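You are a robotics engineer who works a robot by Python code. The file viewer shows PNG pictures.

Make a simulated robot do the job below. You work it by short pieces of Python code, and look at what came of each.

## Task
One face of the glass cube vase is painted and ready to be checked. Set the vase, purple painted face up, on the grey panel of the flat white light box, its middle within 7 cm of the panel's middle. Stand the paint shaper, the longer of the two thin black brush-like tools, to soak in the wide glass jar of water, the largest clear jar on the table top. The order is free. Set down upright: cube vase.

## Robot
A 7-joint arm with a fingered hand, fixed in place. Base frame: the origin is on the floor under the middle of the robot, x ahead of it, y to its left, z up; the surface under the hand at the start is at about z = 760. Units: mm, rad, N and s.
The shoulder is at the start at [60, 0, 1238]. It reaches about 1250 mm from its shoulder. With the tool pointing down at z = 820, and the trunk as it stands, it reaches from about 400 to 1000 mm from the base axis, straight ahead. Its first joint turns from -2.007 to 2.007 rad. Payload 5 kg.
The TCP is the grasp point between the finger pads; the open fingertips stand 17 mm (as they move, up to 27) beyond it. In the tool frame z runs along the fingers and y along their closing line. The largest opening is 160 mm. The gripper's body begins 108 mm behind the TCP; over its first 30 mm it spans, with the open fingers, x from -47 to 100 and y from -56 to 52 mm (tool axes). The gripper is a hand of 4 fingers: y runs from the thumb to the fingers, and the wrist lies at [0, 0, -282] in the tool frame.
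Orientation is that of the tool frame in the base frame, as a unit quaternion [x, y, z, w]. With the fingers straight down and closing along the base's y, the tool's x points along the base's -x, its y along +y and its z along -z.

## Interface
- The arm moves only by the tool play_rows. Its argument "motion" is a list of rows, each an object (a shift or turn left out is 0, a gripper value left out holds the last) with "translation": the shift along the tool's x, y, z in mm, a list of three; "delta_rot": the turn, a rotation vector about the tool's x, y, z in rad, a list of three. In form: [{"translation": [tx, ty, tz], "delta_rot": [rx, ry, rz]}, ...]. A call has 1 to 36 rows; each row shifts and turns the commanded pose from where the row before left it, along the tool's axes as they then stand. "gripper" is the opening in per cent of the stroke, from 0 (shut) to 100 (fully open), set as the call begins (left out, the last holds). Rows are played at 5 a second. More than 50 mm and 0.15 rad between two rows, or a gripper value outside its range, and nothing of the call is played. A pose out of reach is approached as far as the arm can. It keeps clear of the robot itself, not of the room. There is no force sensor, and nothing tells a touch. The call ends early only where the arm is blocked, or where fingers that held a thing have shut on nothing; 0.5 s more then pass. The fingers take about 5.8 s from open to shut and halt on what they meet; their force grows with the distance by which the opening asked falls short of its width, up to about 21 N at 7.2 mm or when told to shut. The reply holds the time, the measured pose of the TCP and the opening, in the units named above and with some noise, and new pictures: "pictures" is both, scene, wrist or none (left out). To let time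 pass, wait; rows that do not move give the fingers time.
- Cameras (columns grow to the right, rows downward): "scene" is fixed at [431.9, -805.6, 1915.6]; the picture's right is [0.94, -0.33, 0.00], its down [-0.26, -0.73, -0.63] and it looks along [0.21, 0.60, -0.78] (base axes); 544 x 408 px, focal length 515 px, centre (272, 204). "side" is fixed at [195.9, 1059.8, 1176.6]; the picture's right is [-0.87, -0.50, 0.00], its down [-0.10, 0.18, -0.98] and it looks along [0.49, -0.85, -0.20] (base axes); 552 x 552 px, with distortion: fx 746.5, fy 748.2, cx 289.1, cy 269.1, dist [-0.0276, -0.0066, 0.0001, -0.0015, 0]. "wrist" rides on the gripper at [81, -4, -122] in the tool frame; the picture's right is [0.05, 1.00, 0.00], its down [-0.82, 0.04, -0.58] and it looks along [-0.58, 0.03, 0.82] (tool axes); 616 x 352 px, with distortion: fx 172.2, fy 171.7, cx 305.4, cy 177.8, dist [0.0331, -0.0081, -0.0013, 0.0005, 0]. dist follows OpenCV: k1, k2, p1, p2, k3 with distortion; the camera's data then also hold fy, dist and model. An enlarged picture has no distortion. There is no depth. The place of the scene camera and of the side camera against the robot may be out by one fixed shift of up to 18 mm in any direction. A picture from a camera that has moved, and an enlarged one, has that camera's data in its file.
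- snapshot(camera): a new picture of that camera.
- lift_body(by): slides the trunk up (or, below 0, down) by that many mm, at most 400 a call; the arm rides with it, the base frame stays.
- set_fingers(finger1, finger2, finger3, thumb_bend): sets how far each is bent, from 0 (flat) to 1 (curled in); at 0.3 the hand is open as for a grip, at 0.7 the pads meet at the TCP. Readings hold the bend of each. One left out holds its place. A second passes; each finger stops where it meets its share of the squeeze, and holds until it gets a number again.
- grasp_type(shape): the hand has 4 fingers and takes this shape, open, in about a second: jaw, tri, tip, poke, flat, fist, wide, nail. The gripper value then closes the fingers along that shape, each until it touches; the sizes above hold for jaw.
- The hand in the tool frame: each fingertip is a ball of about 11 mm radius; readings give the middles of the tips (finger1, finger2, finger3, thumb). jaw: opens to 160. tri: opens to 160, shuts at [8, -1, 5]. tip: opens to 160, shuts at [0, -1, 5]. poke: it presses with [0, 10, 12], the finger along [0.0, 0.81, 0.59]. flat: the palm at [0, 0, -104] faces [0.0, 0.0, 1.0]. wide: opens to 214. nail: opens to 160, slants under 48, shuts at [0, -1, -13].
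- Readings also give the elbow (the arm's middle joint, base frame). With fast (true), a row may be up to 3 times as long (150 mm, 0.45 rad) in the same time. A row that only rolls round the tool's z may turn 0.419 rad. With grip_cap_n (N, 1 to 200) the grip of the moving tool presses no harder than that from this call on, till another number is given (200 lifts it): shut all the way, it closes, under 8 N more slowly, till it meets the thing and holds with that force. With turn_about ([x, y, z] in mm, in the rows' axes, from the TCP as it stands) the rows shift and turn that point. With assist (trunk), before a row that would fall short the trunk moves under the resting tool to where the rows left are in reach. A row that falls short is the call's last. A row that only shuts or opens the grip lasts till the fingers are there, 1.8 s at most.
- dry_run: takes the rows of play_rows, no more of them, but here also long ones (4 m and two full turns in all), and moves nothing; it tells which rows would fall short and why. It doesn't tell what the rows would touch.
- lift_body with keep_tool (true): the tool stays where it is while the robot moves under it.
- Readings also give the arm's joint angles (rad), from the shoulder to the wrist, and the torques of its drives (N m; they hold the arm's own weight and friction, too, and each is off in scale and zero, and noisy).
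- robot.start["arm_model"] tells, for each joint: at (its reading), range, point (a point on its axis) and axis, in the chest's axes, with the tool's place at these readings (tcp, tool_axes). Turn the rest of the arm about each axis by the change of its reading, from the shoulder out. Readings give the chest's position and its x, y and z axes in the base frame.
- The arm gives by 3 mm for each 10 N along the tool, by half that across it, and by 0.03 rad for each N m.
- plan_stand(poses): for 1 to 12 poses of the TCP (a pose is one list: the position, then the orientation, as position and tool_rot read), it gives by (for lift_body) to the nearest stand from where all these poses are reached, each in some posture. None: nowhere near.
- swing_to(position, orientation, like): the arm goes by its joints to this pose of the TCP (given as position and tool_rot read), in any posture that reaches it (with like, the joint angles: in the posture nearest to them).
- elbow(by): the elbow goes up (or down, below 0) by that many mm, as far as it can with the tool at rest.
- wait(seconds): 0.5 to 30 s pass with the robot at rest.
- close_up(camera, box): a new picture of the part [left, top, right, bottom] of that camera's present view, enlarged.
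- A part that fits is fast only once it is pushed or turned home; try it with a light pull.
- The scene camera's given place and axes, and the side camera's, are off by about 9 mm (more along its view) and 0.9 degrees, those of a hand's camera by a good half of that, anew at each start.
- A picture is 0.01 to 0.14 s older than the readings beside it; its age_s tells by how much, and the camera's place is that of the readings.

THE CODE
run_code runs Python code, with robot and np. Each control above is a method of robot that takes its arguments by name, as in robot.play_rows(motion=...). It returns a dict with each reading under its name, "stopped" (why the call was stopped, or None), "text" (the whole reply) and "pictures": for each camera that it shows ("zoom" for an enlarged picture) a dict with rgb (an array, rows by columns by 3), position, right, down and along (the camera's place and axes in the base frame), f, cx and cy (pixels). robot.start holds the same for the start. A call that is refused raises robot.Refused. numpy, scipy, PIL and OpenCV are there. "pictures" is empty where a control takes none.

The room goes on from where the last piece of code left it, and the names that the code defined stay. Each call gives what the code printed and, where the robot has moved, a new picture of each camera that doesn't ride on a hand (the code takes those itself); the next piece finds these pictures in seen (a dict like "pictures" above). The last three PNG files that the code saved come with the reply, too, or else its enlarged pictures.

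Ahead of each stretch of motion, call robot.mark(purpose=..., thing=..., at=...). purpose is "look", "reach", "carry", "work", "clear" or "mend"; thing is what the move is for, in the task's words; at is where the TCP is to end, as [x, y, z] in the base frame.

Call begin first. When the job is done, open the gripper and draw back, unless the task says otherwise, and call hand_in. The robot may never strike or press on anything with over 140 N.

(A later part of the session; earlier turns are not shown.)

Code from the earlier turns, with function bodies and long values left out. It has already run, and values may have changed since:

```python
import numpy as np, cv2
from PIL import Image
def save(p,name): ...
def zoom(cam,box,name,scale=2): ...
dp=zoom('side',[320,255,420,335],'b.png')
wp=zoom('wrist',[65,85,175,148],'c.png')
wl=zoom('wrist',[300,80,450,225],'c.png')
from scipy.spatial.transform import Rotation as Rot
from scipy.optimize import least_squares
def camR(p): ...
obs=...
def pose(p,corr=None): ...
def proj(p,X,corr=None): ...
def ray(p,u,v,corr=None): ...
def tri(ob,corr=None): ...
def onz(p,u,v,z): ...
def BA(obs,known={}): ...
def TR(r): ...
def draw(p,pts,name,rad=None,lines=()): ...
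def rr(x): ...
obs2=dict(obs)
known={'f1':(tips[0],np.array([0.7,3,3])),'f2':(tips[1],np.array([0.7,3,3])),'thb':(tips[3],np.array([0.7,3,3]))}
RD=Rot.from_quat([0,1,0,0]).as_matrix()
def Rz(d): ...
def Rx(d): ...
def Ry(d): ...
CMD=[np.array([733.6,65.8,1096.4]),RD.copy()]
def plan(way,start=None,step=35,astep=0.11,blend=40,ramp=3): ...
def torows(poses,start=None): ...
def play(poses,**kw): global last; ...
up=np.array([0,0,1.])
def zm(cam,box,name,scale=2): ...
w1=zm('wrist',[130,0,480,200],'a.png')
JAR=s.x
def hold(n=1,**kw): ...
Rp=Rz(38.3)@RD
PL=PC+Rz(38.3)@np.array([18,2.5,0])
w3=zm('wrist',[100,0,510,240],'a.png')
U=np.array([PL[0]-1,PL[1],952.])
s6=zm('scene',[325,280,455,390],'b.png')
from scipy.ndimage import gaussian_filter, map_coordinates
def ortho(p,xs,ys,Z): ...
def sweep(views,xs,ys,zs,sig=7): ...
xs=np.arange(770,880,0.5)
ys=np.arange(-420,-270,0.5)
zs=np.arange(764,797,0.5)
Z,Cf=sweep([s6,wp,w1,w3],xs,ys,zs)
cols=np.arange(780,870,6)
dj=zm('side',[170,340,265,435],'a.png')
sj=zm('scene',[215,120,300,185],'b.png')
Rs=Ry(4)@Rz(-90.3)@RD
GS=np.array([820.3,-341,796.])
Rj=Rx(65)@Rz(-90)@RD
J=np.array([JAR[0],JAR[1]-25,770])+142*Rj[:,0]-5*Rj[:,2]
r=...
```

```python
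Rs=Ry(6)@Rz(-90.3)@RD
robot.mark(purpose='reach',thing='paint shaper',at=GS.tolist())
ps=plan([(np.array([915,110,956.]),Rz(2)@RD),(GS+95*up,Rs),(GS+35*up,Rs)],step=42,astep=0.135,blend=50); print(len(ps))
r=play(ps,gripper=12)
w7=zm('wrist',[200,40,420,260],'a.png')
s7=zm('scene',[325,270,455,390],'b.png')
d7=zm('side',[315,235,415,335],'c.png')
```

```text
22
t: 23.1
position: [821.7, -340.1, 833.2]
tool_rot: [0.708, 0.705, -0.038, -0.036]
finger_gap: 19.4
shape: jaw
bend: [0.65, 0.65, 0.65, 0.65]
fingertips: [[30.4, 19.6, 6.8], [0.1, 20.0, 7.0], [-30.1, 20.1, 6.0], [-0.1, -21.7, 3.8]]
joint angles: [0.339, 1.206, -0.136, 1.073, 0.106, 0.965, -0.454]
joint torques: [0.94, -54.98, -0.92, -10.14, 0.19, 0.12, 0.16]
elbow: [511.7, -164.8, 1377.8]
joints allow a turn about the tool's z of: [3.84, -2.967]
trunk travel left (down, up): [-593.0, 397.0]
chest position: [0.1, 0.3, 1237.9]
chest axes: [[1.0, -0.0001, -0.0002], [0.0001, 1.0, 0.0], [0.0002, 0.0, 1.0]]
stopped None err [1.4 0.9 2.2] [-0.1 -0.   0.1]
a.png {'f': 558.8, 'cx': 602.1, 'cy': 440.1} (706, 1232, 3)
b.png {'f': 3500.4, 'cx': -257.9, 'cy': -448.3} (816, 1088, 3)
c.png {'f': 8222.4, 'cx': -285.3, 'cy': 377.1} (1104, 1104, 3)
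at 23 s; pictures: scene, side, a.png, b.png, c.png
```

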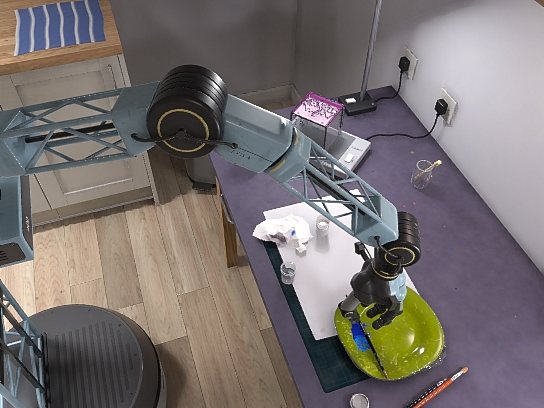

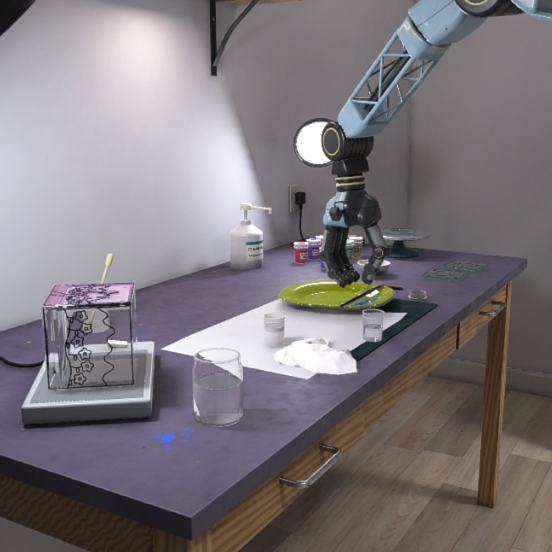

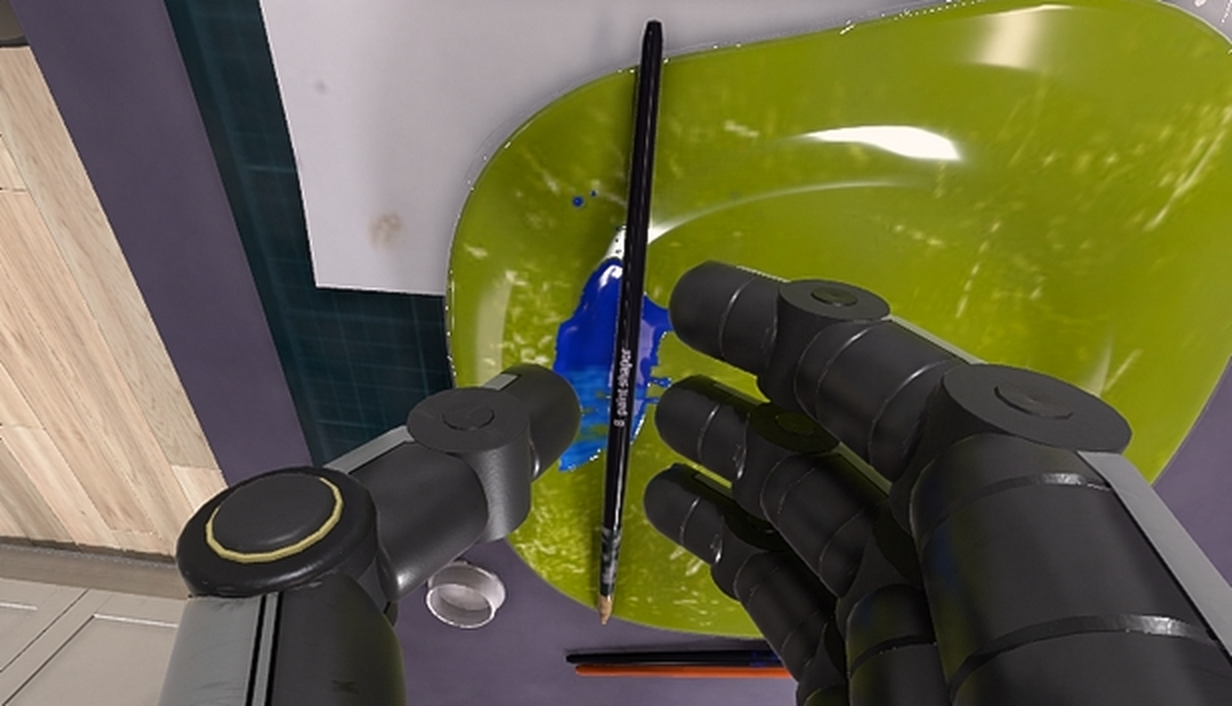

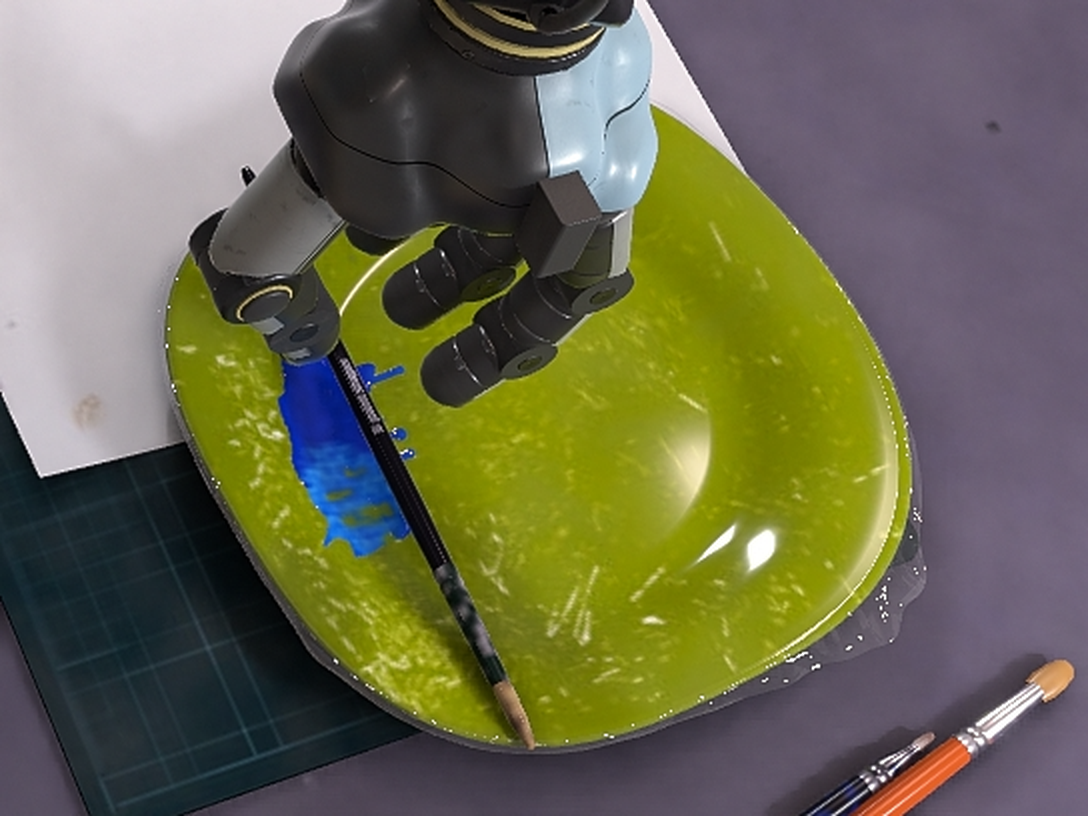

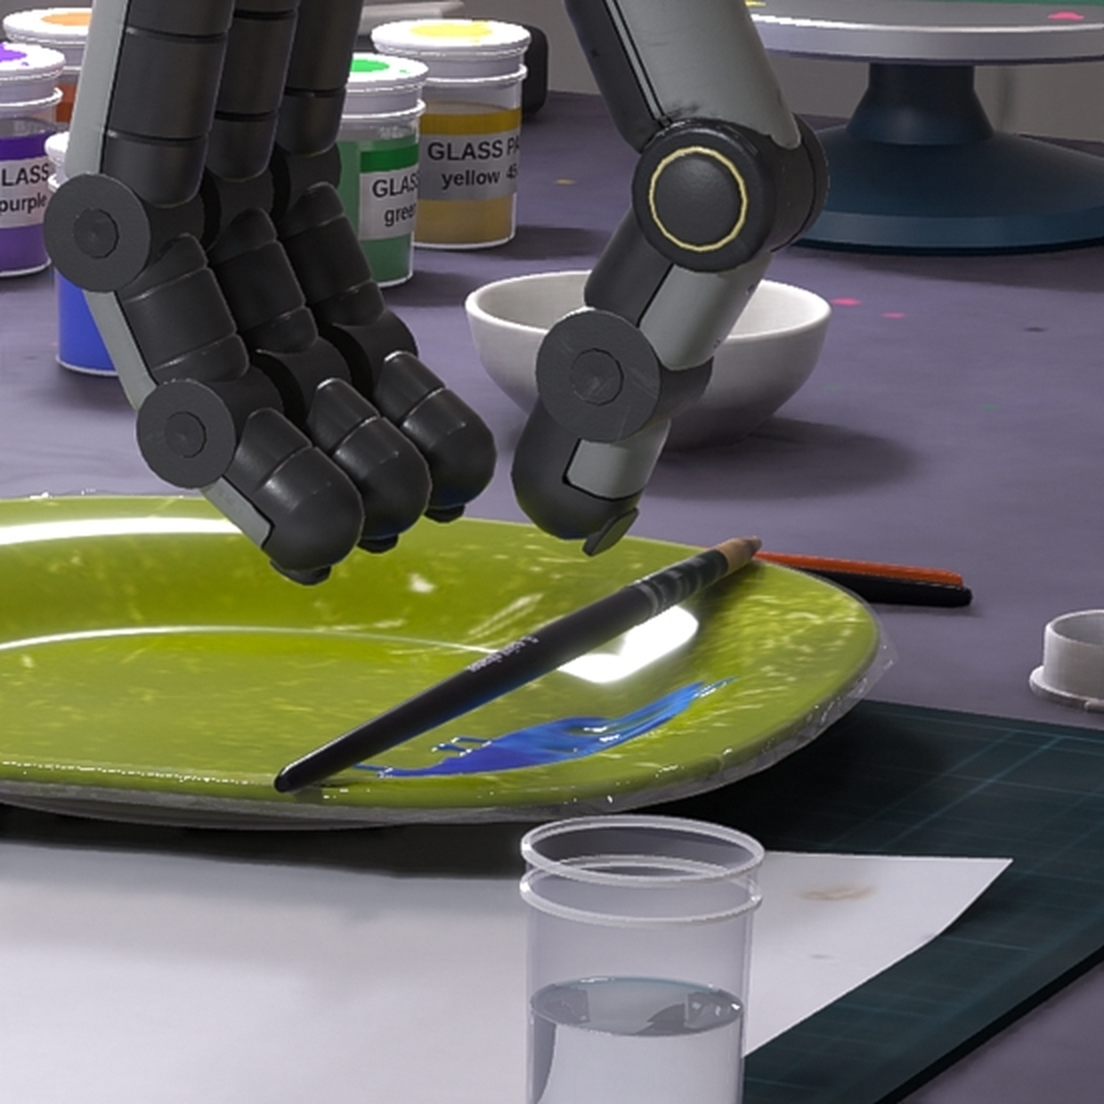

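```python
p7,R7=TR(last); tips7=[p7+R7@np.array(t) for t in last['fingertips']]
ob={'g1':[(d7,310,521),(w7,713,303)],'g2':[(s7,412,299),(d7,378,489),(w7,691,413)],'g3':[(s7,449,378),(d7,446,458),(w7,676,496)],'gt':[(d7,568,485),(w7,537,402)]}
for (k,o_),t in zip(ob.items(),tips7): print(k,*tri(o_),t); obs2[k]=o_; known[k]=(t,np.array([1.2,1.2,1.2]))
obs2['end']=obs['end']+[(w7,654,21),(d7,276,786)]
obs2['end']=[o_ for o_ in obs2['end'] if o_[0] is not dp and o_[0] is not wp]
obs2['tip']=obs['tip']+[(w7,604,624)]
obs2['fer']=obs['fer']+[(w7,610,531)]
obs2['dot3']=obs2['dot3']+[(w7,577,202)]
obs2['paper2']=obs['paper2']+[(w7,316,287),(s7,40,478)]
obs2['k1']=[(d7,186,434),(w7,833,295)]; obs2['k2']=[(d7,597,376),(w7,467,415)]; obs2['k3']=[(d7,96,232),(w7,1035,398)];obs2['k4']=[(d7,698,198),(w7,274,517)]
CORR,PT,SD,ZT=BA(obs2,known)
for k in ['g1','g2','g3','gt','end','tip','fer','fer2','dot1','dot2','dot3','dot4','paper2','k1','k2','k3','k4']: print(k,PT[k],tri(obs2[k])[1])
Z,Cf=sweep([s6,w7,w1],xs,ys,zs,sig=6)
print('    ',cols)
for y in range(-380,-279,10):
    print(y,' '.join(('%3.0f'%Z[int((y+420)*2),int((x-770)*2)] if Cf[int((y+420)*2),int((x-770)*2)]>0.15 else '  .') for x in cols))
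o,d=ray(d7,590,555); print('thumb nail',o+d*(PT['gt'][1]-o[1])/d[1]-PT['gt'])
o,d=ray(d7,318,584); print('f1 nail',o+d*(PT['g1'][1]-o[1])/d[1]-PT['g1'])
draw(d7,tips7,'a.png',11);draw(w7,tips7,'b.png',11,lines=[[PT['end'],PT['tip']]])
```

```text
g1 [ 842.  -309.   826.4] [1.7, 1.7] [ 840.6 -309.8  824.3]
g2 [ 841.1 -338.6  826.9] [0.8, 1.1, 1.8] [ 840.9 -340.1  824.1]
g3 [ 840.6 -368.8  826.5] [1.3, 1.5, 2.3] [ 840.9 -370.3  825.2]
gt [ 801.6 -337.6  832. ] [1.6, 1.6] [ 799.7 -340.1  831.7]
cost 67.75355664226642 zt 760.7213287739445 shift [-1.1 -1.2 -5.8]
scene [-2.9  8.2  2.6] [0.98, 0.16, -0.62]
side [-1.4  6.7  2.5] [-0.19, 0.34, -0.19]
wrist [-4.  -2.1  4.5] [-0.48, 0.06, -0.28]
g1 [ 841.3 -309.7  824.8] [0.2, 0.2]
g2 [ 841.2 -340.2  825. ] [0.4, 0.1, 0.5]
g3 [ 840.8 -370.5  824.8] [0.5, 0.8, 0.8]
gt [ 800.8 -338.1  830.9] [0.1, 0.1]
end [ 821.5 -257.   787.9] [0.2, 0.4, 0.6]
tip [ 821.2 -484.6  788.4] [0.2, 0.2, 0.5, 0.6]
fer [ 820.4 -420.8  789.8] [0.7, 0.8, 0.4, 0.7]
fer2 [ 820.4 -462.1  790.2] [0.6, 0.5, 0.3]
dot1 [ 835.6 -362.8  770.2] [0.3, 0.4, 0.6]
dot2 [ 835.5 -370.7  770.2] [0.5, 0.1, 0.4]
dot3 [ 803.4 -299.2  783.4] [0.1, 0.1, 0.1, 0.2]
dot4 [ 846.4 -340.3  768.2] [0.4, 0.9, 0.9]
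paper2 [ 709.5 -337.6  770.4] [0.4, 0.2, 0.1, 0.3]
k1 [ 862.4 -299.5  841.3] [0.0, 0.0]
k2 [ 791.  -327.1  855.1] [0.0, 0.0]
k3 [ 881.4 -298.5  878.2] [0.0, 0.0]
k4 [ 771.  -325.4  891.2] [0.3, 0.3]
     [780 786 792 798 804 810 816 822 828 834 840 846 852 858 864]
-380   .   . 780 776 773 772 788 788 788   .   .   . 770 770 770
-370 784   . 780   .   . 771 788 788 788 770 770 770 770 778 778
-360 784 783 773 774 773 772 790 792 779 770 770 770 770 770 770
-350 784 782 780 778 782 772 790 792 792 771   . 770 770 770 770
-340 784 782 780 778 777 777 788 792 776 770 770 770 792 770 770
-330 784 783 782 780 778 778 786 788 778 770   .   .   . 770 770
-320 784 784 783 780 779 774 788 788 788   .   .   . 770 770   .
-310 784 784 784 783 786 790 788 788 788   .   .   . 770 770   .
-300 784 785 784 784 783 782 787 788 788 786 784 778 778   .   .
-290 786 786 785 784 784 784 784 788 790   .   .   . 782 782 780
-280 794 783 784 785   . 784 776 788   .   . 796 794   . 790 790
thumb nail [ -4.7   0.  -12.9]
f1 nail [ -2.1   0.  -11.8]
at 23 s; pictures: a.png, b.png
```

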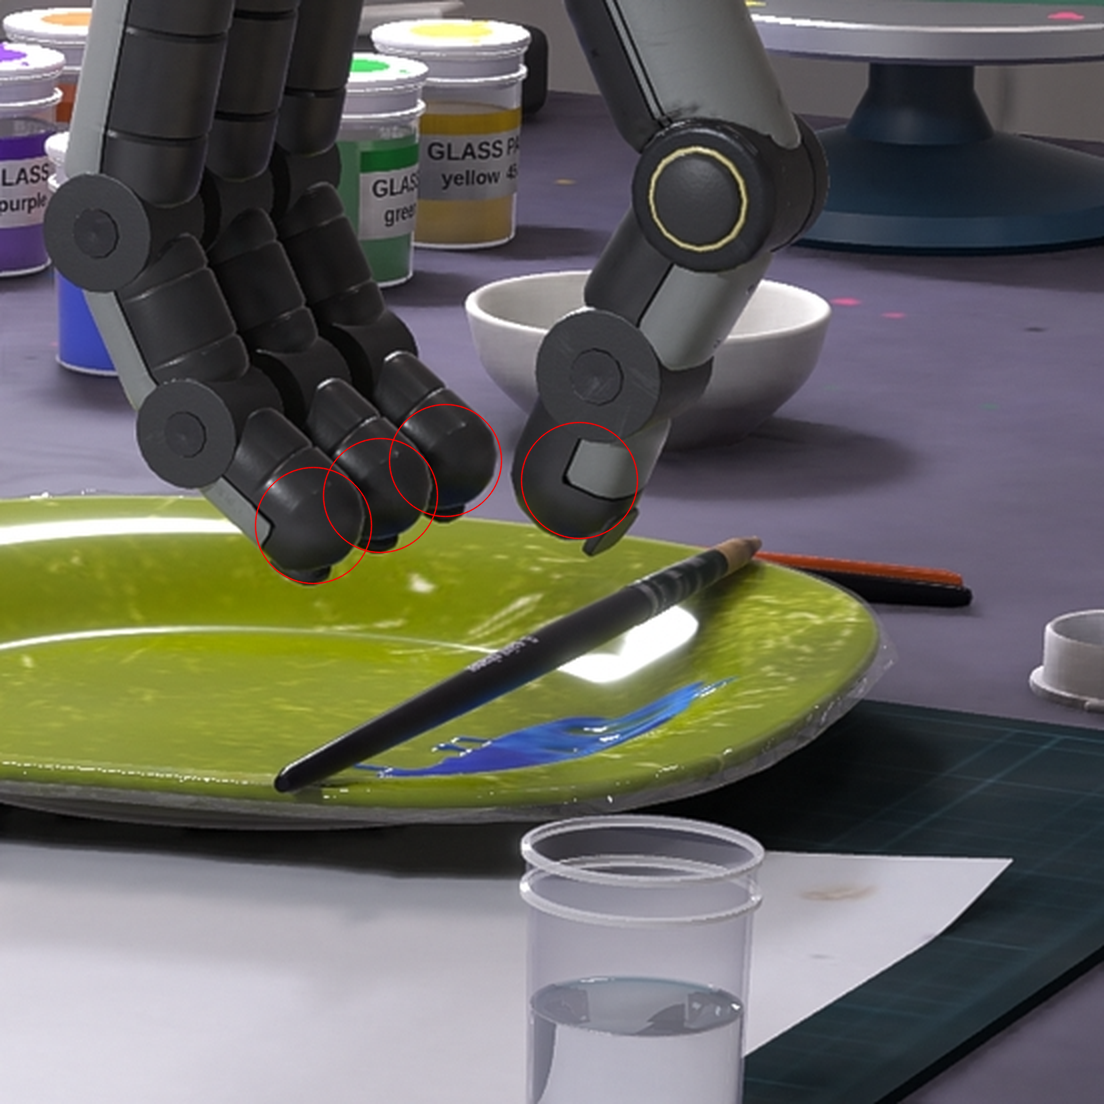

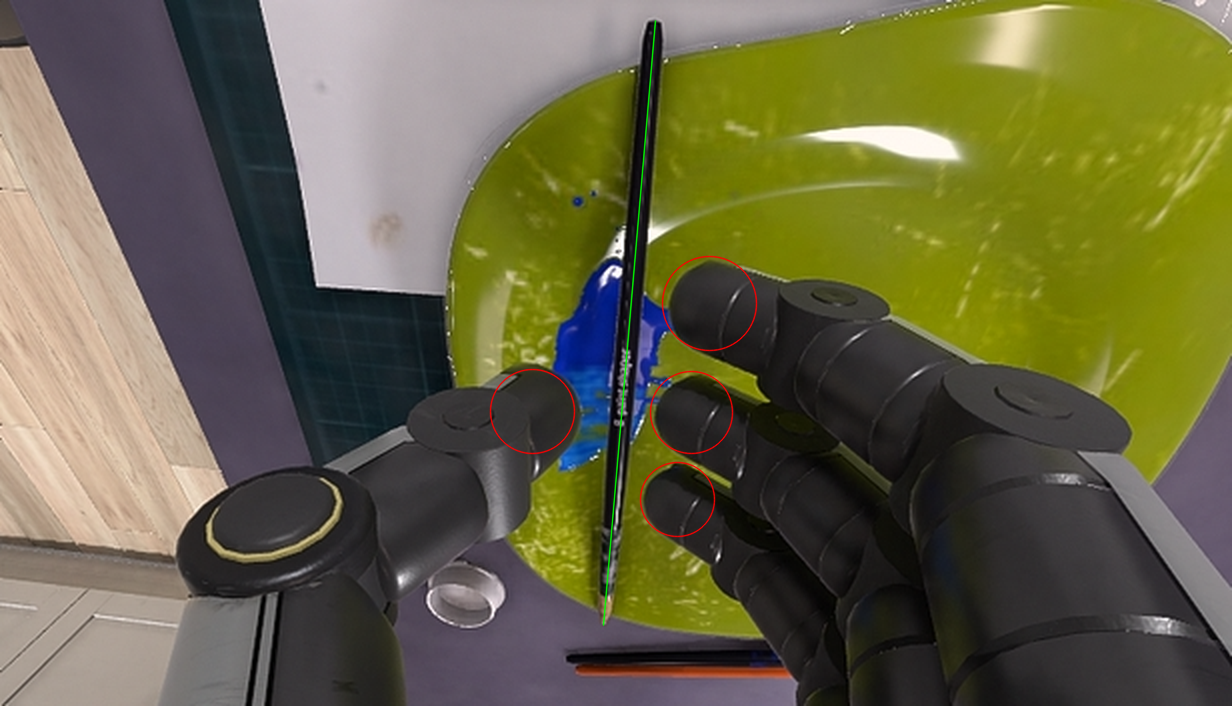

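```python
Rs=Ry(10)@Rz(-90.2)@RD
GS=np.array([822.0,-343,793.0])
robot.mark(purpose='reach',thing='paint shaper',at=GS.tolist())
r=play(plan([(GS,Rs)],step=16,ramp=2))
w8=zm('wrist',[240,70,380,240],'a.png')
d8=zm('side',[318,250,408,340],'c.png')
p8,R8=TR(last); print([p8+R8@np.array(t) for t in last['fingertips']]); print((PT['end']-p8)@R8,(PT['fer']-p8)@R8)
```

```text
t: 24.4
position: [822.4, -343.6, 791.6]
tool_rot: [0.706, 0.703, -0.061, -0.059]
finger_gap: 19.4
shape: jaw
bend: [0.65, 0.65, 0.65, 0.65]
fingertips: [[30.4, 19.6, 6.8], [0.1, 20.0, 7.0], [-30.1, 20.1, 6.0], [-0.1, -21.7, 3.8]]
joint angles: [0.333, 1.312, -0.15, 0.942, 0.091, 1.049, -0.429]
joint torques: [0.63, -55.94, -1.39, -9.98, 0.23, 0.14, 0.13]
elbow: [525.6, -169.5, 1324.8]
joints allow a turn about the tool's z of: [3.84, -2.967]
trunk travel left (down, up): [-593.0, 397.0]
chest position: [-0.0, 0.1, 1237.9]
chest axes: [[1.0, 0.0, -0.0001], [0.0, 1.0, 0.0002], [0.0001, -0.0002, 1.0]]
stopped None err [ 0.4 -0.6 -1.4] [-0.1 -0.3 -0. ]
a.png {'f': 719.6, 'cx': 597.7, 'cy': 446.1} (706, 1232, 3)
c.png {'f': 9140.4, 'cx': -353.9, 'cy': 235.9} (1104, 1104, 3)
[array([ 840.7, -313.3,  781.5]), array([ 840.9, -343.6,  781.3]), array([ 841.1, -373.8,  782.4]), array([ 800.4, -343.6,  791.5])]
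[86.6 -0.6  3.6] [-77.2  -1.3   2.3]
at 24 s; pictures: scene, side, a.png, c.png
```

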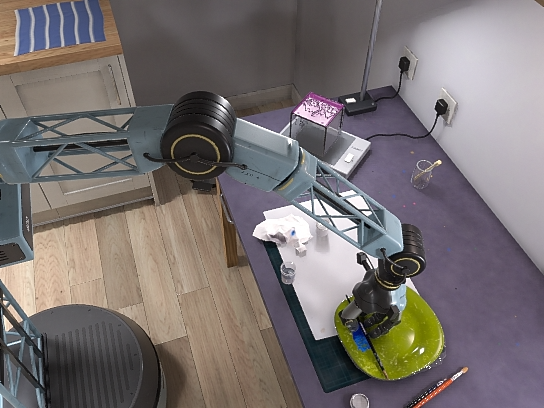

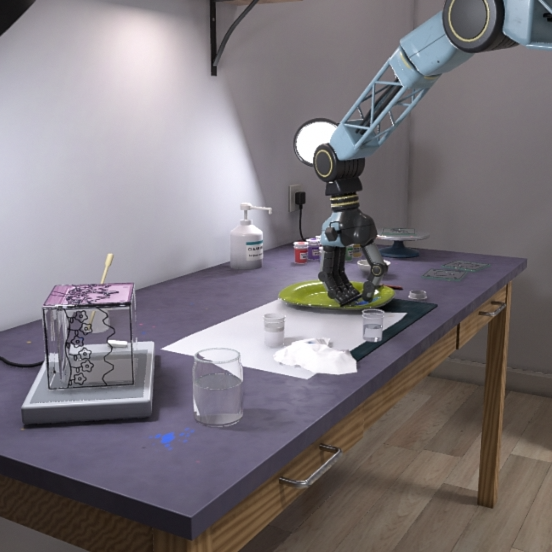

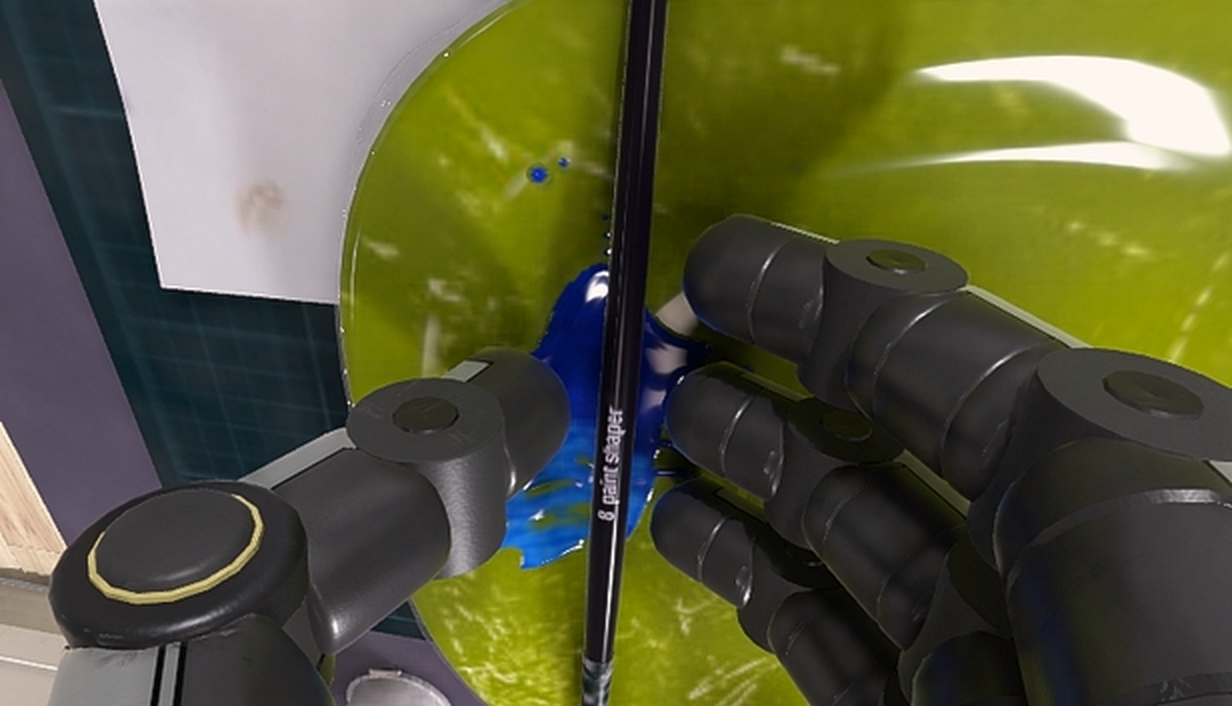

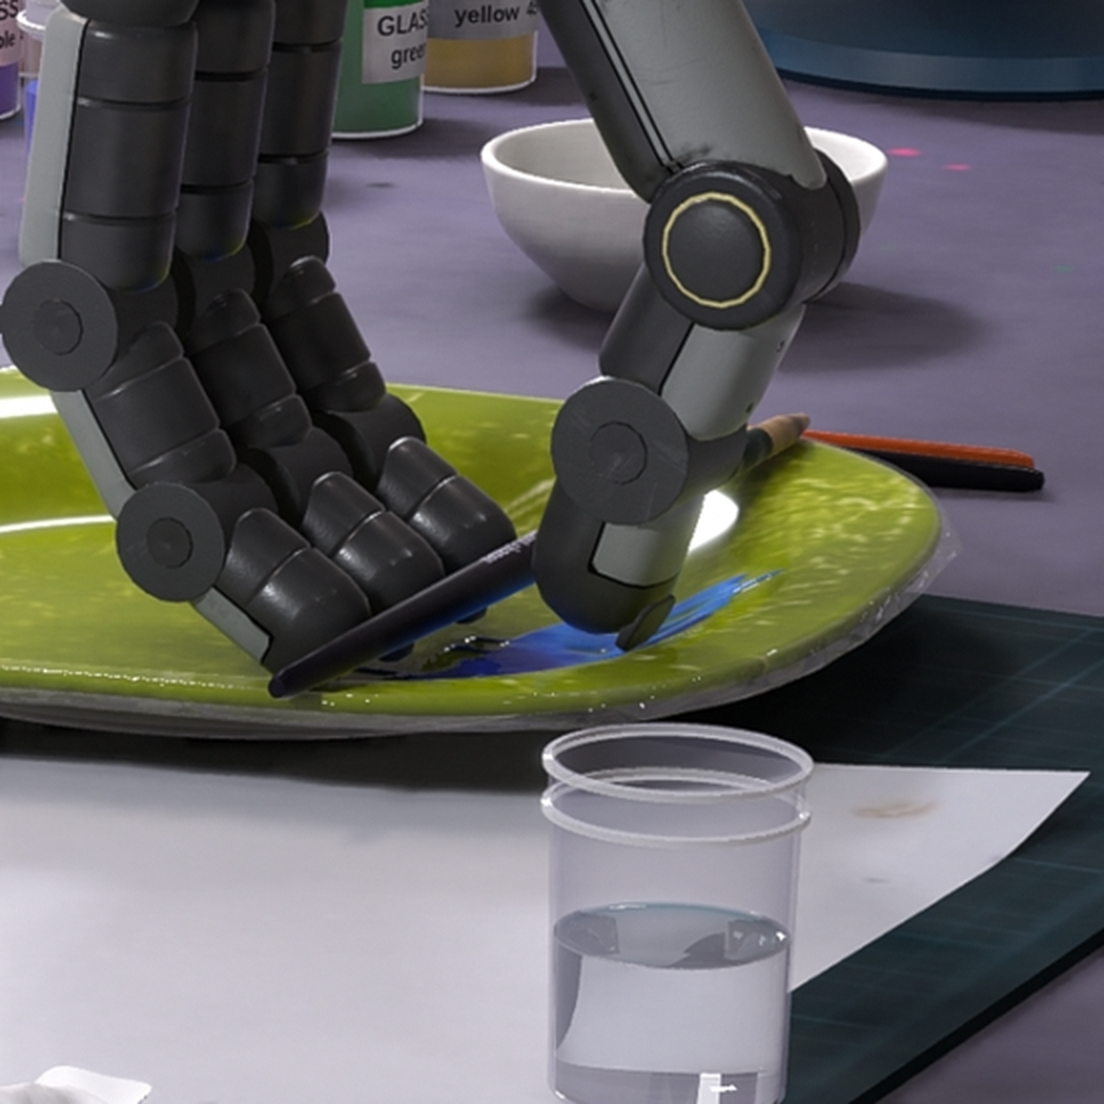

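```python
GS2=GS+np.array([0.2,0,1.5])
r=play([(GS2,Rs),(GS2,Rs),(GS2,Rs)],gripper=0,grip_cap_n=7.5)
w9=zm('wrist',[200,40,420,260],'a.png')
d9=zm('side',[318,250,408,340],'c.png')
```

```text
t: 25.6
position: [821.4, -343.2, 794.7]
tool_rot: [0.706, 0.703, -0.061, -0.059]
finger_gap: 3.2
shape: jaw
bend: [0.7, 0.7, 0.7, 0.68]
fingertips: [[30.5, 10.4, 6.2], [0.3, 11.1, 6.6], [-29.8, 11.4, 7.2], [-1.0, -15.6, 4.2]]
joint angles: [0.333, 1.309, -0.15, 0.946, 0.091, 1.051, -0.429]
joint torques: [0.84, -55.53, -1.15, -10.15, 0.2, 0.13, 0.14]
elbow: [525.4, -168.1, 1330.3]
joints allow a turn about the tool's z of: [3.84, -2.967]
trunk travel left (down, up): [-593.0, 397.0]
chest position: [0.1, 0.2, 1237.9]
chest axes: [[1.0, 0.0, -0.0001], [0.0, 1.0, 0.0001], [0.0001, -0.0001, 1.0]]
stopped None err [-0.8 -0.2  0.2] [-0.1 -0.3 -0. ]
a.png {'f': 558.8, 'cx': 602.1, 'cy': 440.1} (706, 1232, 3)
c.png {'f': 9140.4, 'cx': -353.9, 'cy': 235.9} (1104, 1104, 3)
at 26 s; pictures: scene, side, a.png, c.png
```

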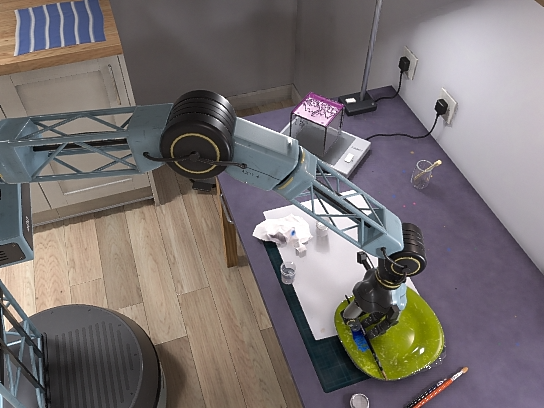

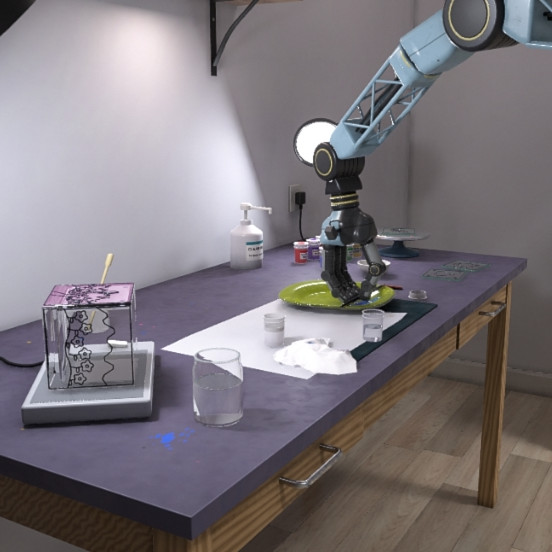

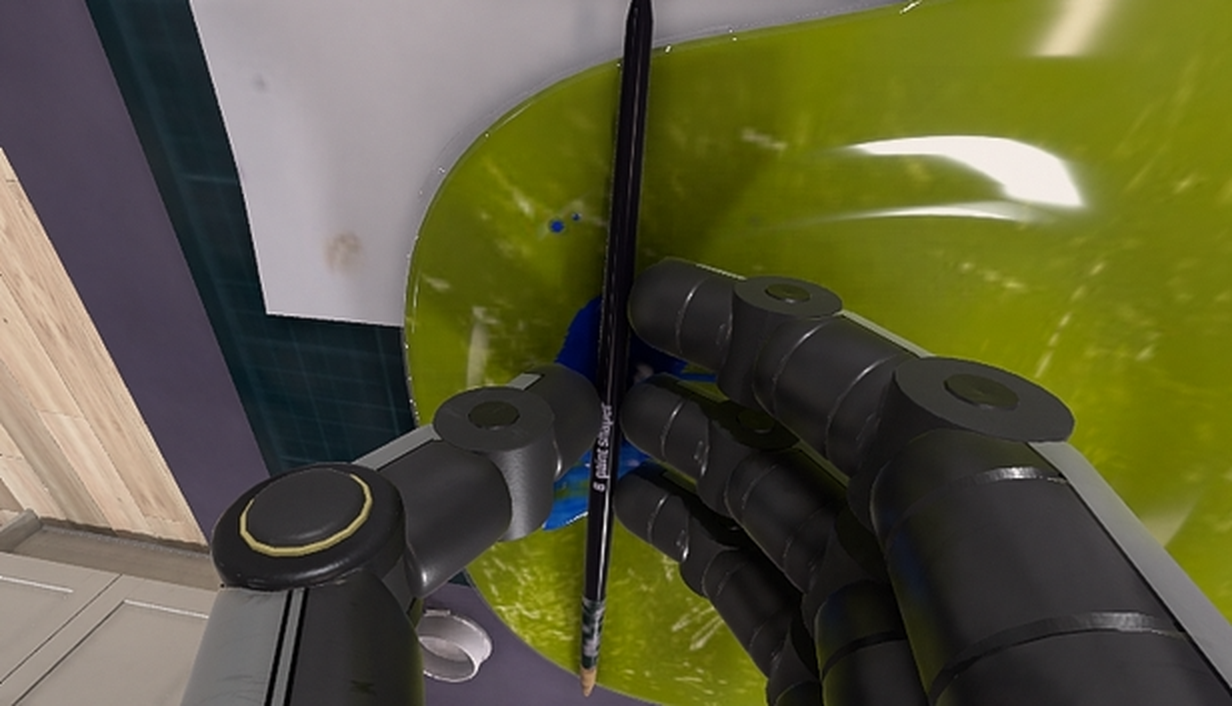

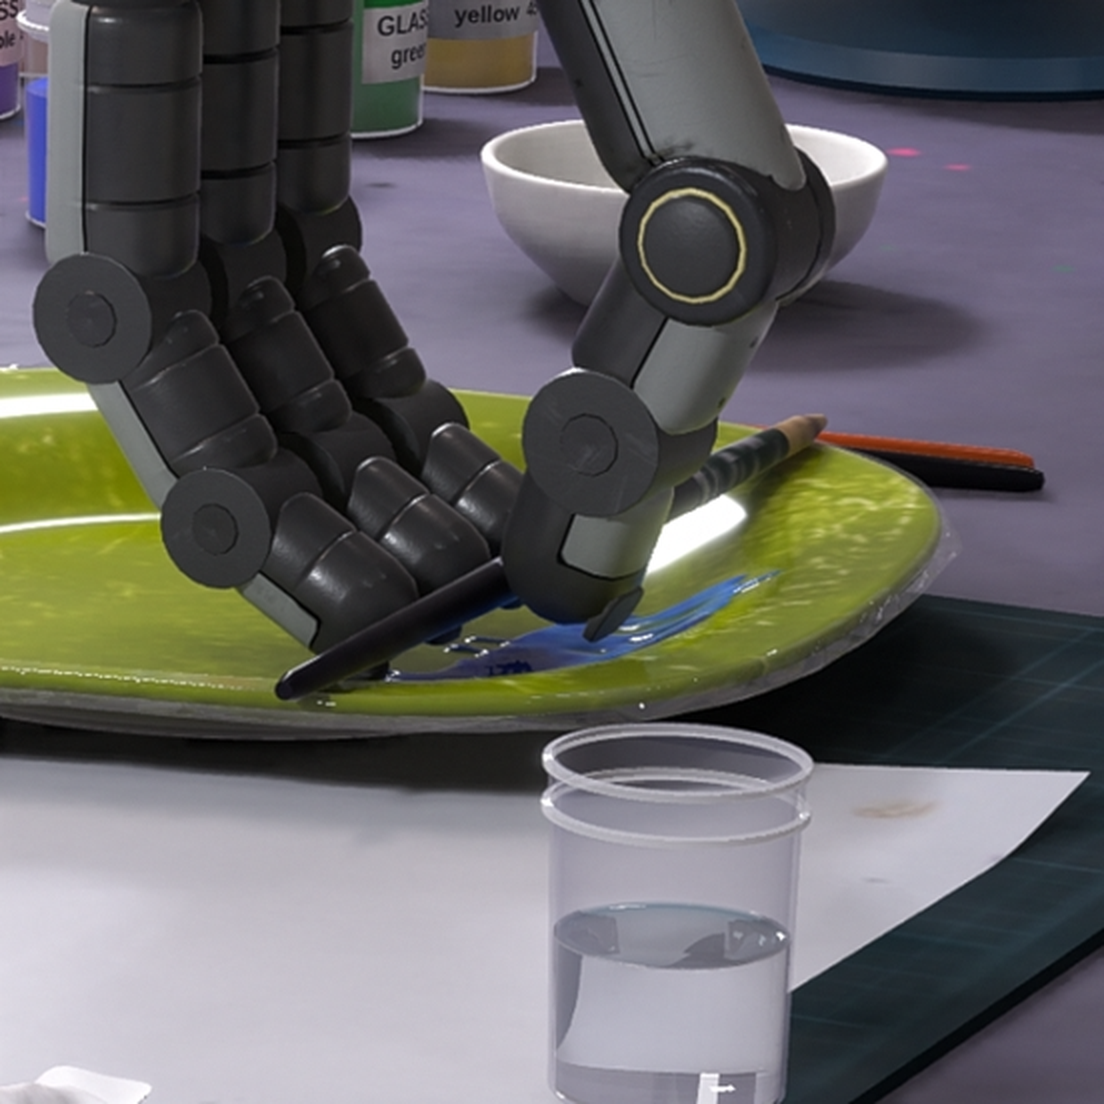

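```python
rim=[(sj,370,290),(sj,632,288),(sj,500,198),(sj,500,381),(dj,279,189),(dj,820,167),(dj,560,88),(dj,540,268),(wl,703,205),(wl,858,148),(wl,812,102),(wl,755,251)]
s=least_squares(rr,[750,310,850,30]); print(s.x,s.fun); JAR=s.x
J=np.array([JAR[0],JAR[1]-25,768])+142*Rj[:,0]-5*Rj[:,2]
robot.mark(purpose='carry',thing='paint shaper',at=J.tolist())
r=play(plan([(GS2+35*up,Rs)],step=16,ramp=2))
w10=zm('wrist',[200,25,420,270],'a.png')
s10=zm('scene',[325,270,455,390],'b.png')
d10=zm('side',[318,240,408,330],'c.png')
```

```text
[751.1 272.8 850.1  31.5] [-0.6 -0.  -0.4  0.5 -0.  -0.6  1.3  1.1 -0.9  0.1 -0.1 -0.6]
t: 27.2
position: [820.4, -342.3, 830.4]
tool_rot: [0.706, 0.702, -0.063, -0.063]
finger_gap: 0.0
shape: jaw
bend: [0.71, 0.7, 0.72, 0.69]
fingertips: [[30.4, 6.0, 4.5], [-0.1, 9.5, 5.5], [-29.4, 5.8, 5.2], [0.5, -11.9, 3.6]]
joint angles: [0.332, 1.257, -0.15, 0.97, 0.086, 1.084, -0.431]
joint torques: [0.32, -55.43, -1.54, -10.44, 0.17, 0.37, 0.14]
elbow: [518.5, -167.0, 1351.2]
joints allow a turn about the tool's z of: [3.84, -2.967]
trunk travel left (down, up): [-593.0, 397.0]
chest position: [0.1, 0.2, 1237.9]
chest axes: [[1.0, 0.0, -0.0001], [0.0, 1.0, 0.0001], [0.0001, -0.0001, 1.0]]
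stopped in row 5: the held thing left the tool; the commanded pose is now the measured one
stopped stopped in row 5: the held thing left the tool; the commanded pose is now the measured one err [-1.8  0.7  0.9] [ 0.   0.2 -0.1]
a.png {'f': 503.0, 'cx': 603.7, 'cy': 437.7} (706, 1232, 3)
b.png {'f': 3500.4, 'cx': -257.9, 'cy': -448.3} (816, 1088, 3)
c.png {'f': 9140.4, 'cx': -353.9, 'cy': 357.9} (1104, 1104, 3)
at 27 s; pictures: scene, side, a.png, b.png, c.png
```

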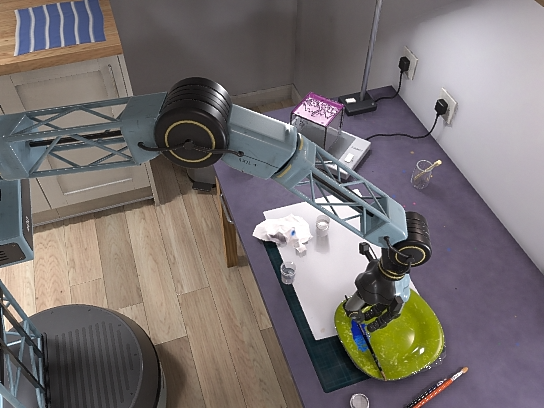

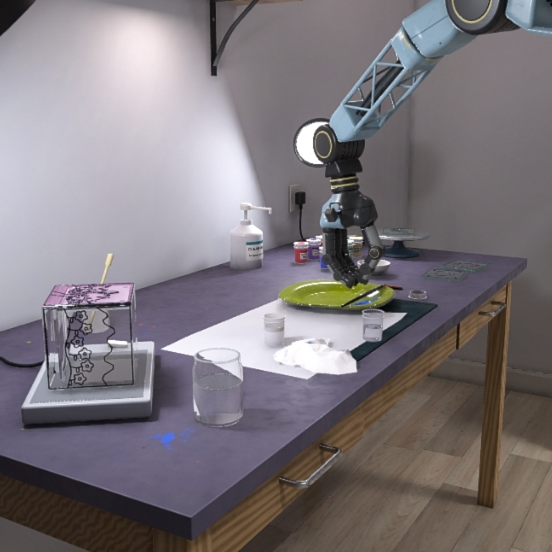

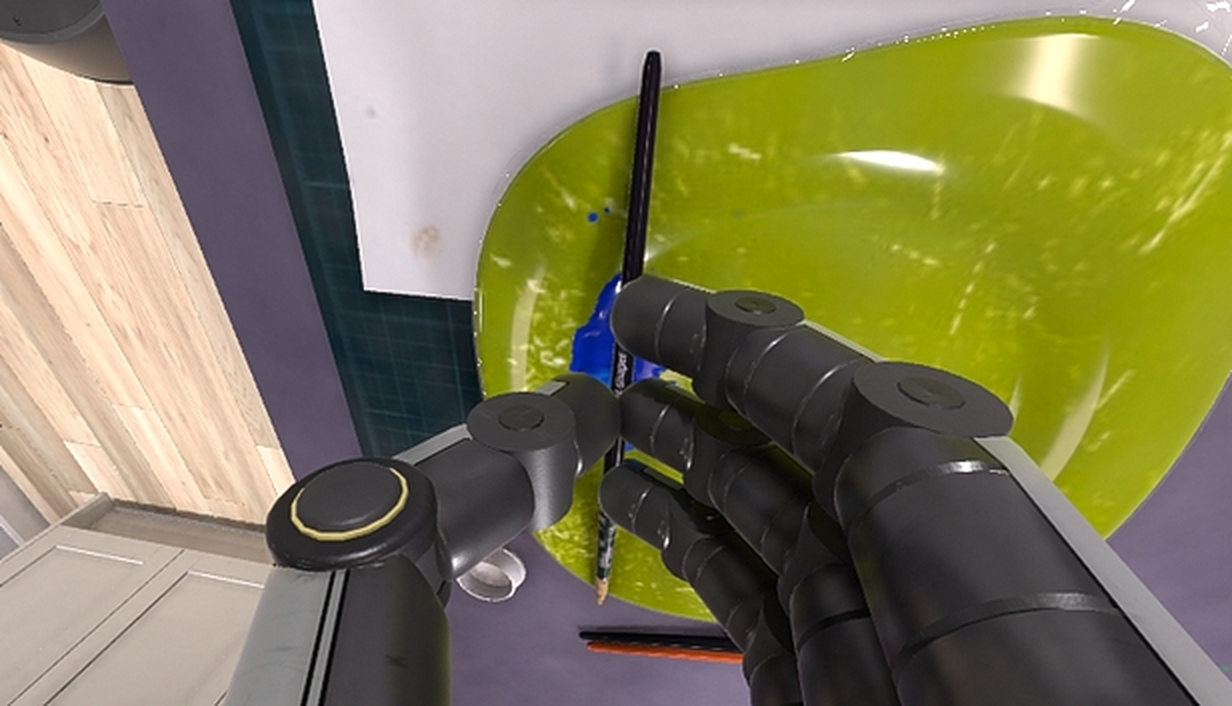

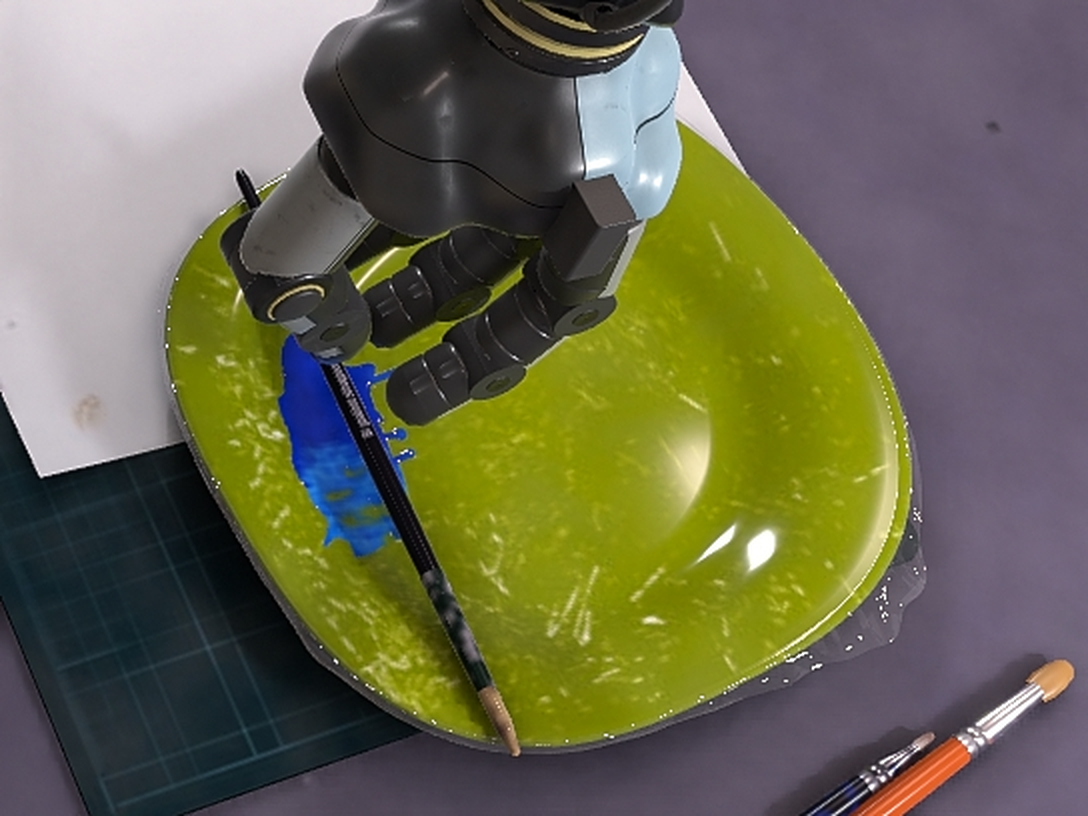

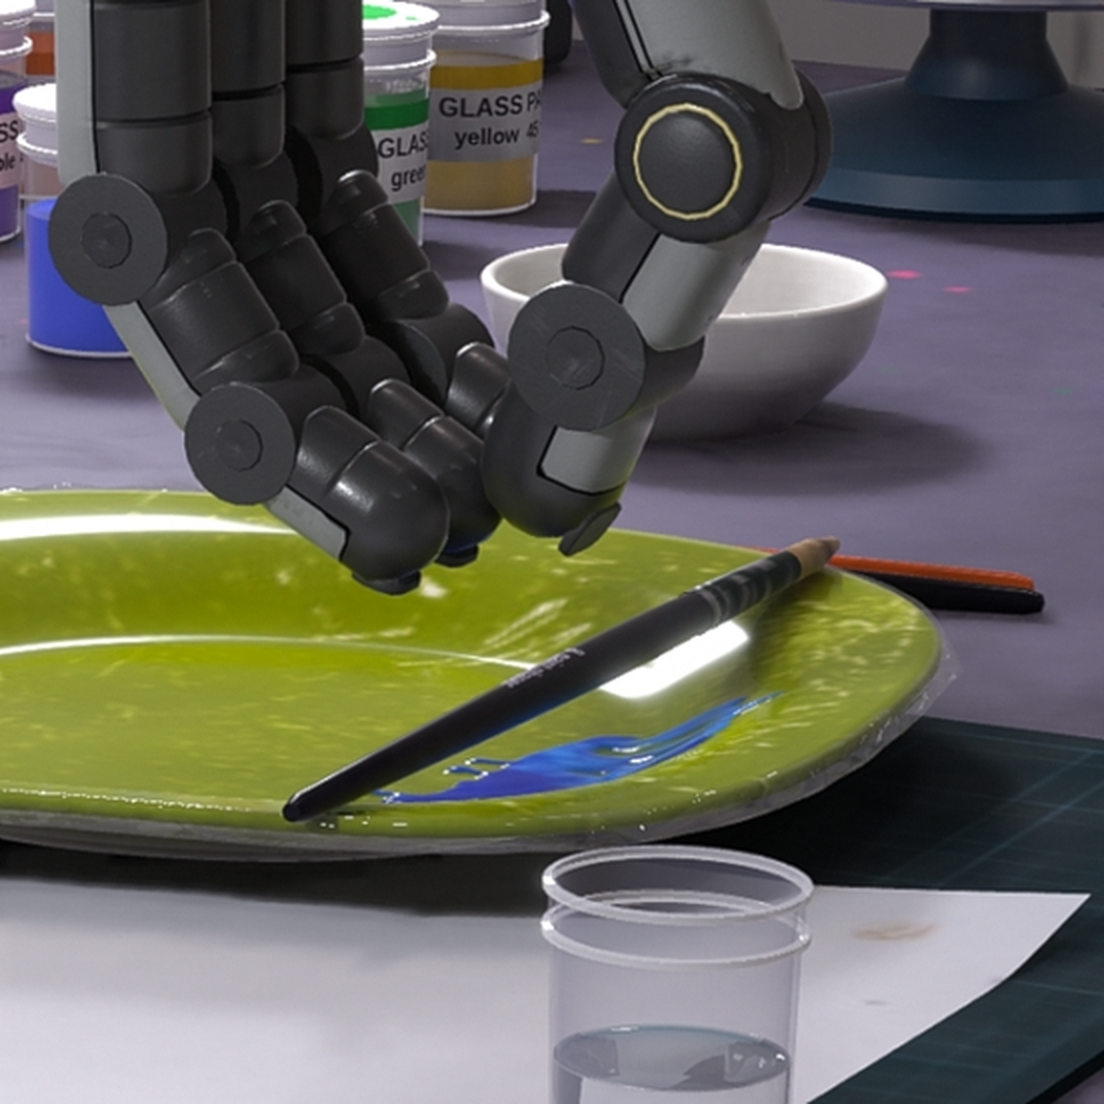

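```python
p10,R10=TR(last); CMD[0],CMD[1]=p10.copy(),R10.copy()
p9=np.array([821.4,-343.2,794.7]); R9=Rot.from_quat([0.706,0.703,-0.061,-0.059]).as_matrix()
t9=[p9+R9@np.array(t) for t in [[30.5, 10.4, 6.2], [0.3, 11.1, 6.6], [-29.8, 11.4, 7.2], [-1.0, -15.6, 4.2]]]
e9=tri([(d9,280,692),(w9,641,-4)]); tp9=tri([(d9,826,420),(w9,587,697)]); print(e9,tp9,(e9[0]-p9)@R9,(tp9[0]-p9)@R9)
for k,o_ in {'k1':[(d9,215,528),(w9,787,293)],'k2':[(d9,589,443),(w9,493,415)]}.items(): X,e=tri(o_); print(k,(X-p9)@R9,e)
E10=tri([(d10,287,814),(w10,653,51),(s10,240,171)]); T10=tri([(d10,838,543),(w10,601,604),(s10,517,756)]); F10=tri([(d10,706,607),(s10,430,576)]);print(E10,T10,F10)
def crop(name,box,k):
    im=Image.open(name).crop(box); im.resize((im.width*k,im.height*k),Image.LANCZOS).point(lambda v:255*(v/255)**0.6).save(name)
draw(d9,t9,'a.png',10.5,lines=[[e9[0],tp9[0]],[t9[1],t9[3]]]); crop('a.png',(260,420,700,720),3)
draw(w9,t9,'b.png',10.5); crop('b.png',(480,230,780,560),3)
```

```text
(array([ 820. , -257.3,  787.9]), [0.4, 0.4]) (array([ 818.1, -485.7,  788.2]), [0.2, 0.2]) [85.9 -0.6  6.7] [-142.5   -1.5    7.3]
k1 [ 40.9  31.1 -12.7] [0.2, 0.2]
k2 [ 13.1 -27.  -18.9] [0.0, 0.0]
(array([ 819.1, -256.9,  787.9]), [0.2, 0.5, 0.4]) (array([ 816.1, -484.7,  788.1]), [1.1, 1.3, 0.5]) (array([ 814.9, -420.7,  790. ]), [0.5, 0.5])
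at 27 s; pictures: a.png, b.png
```

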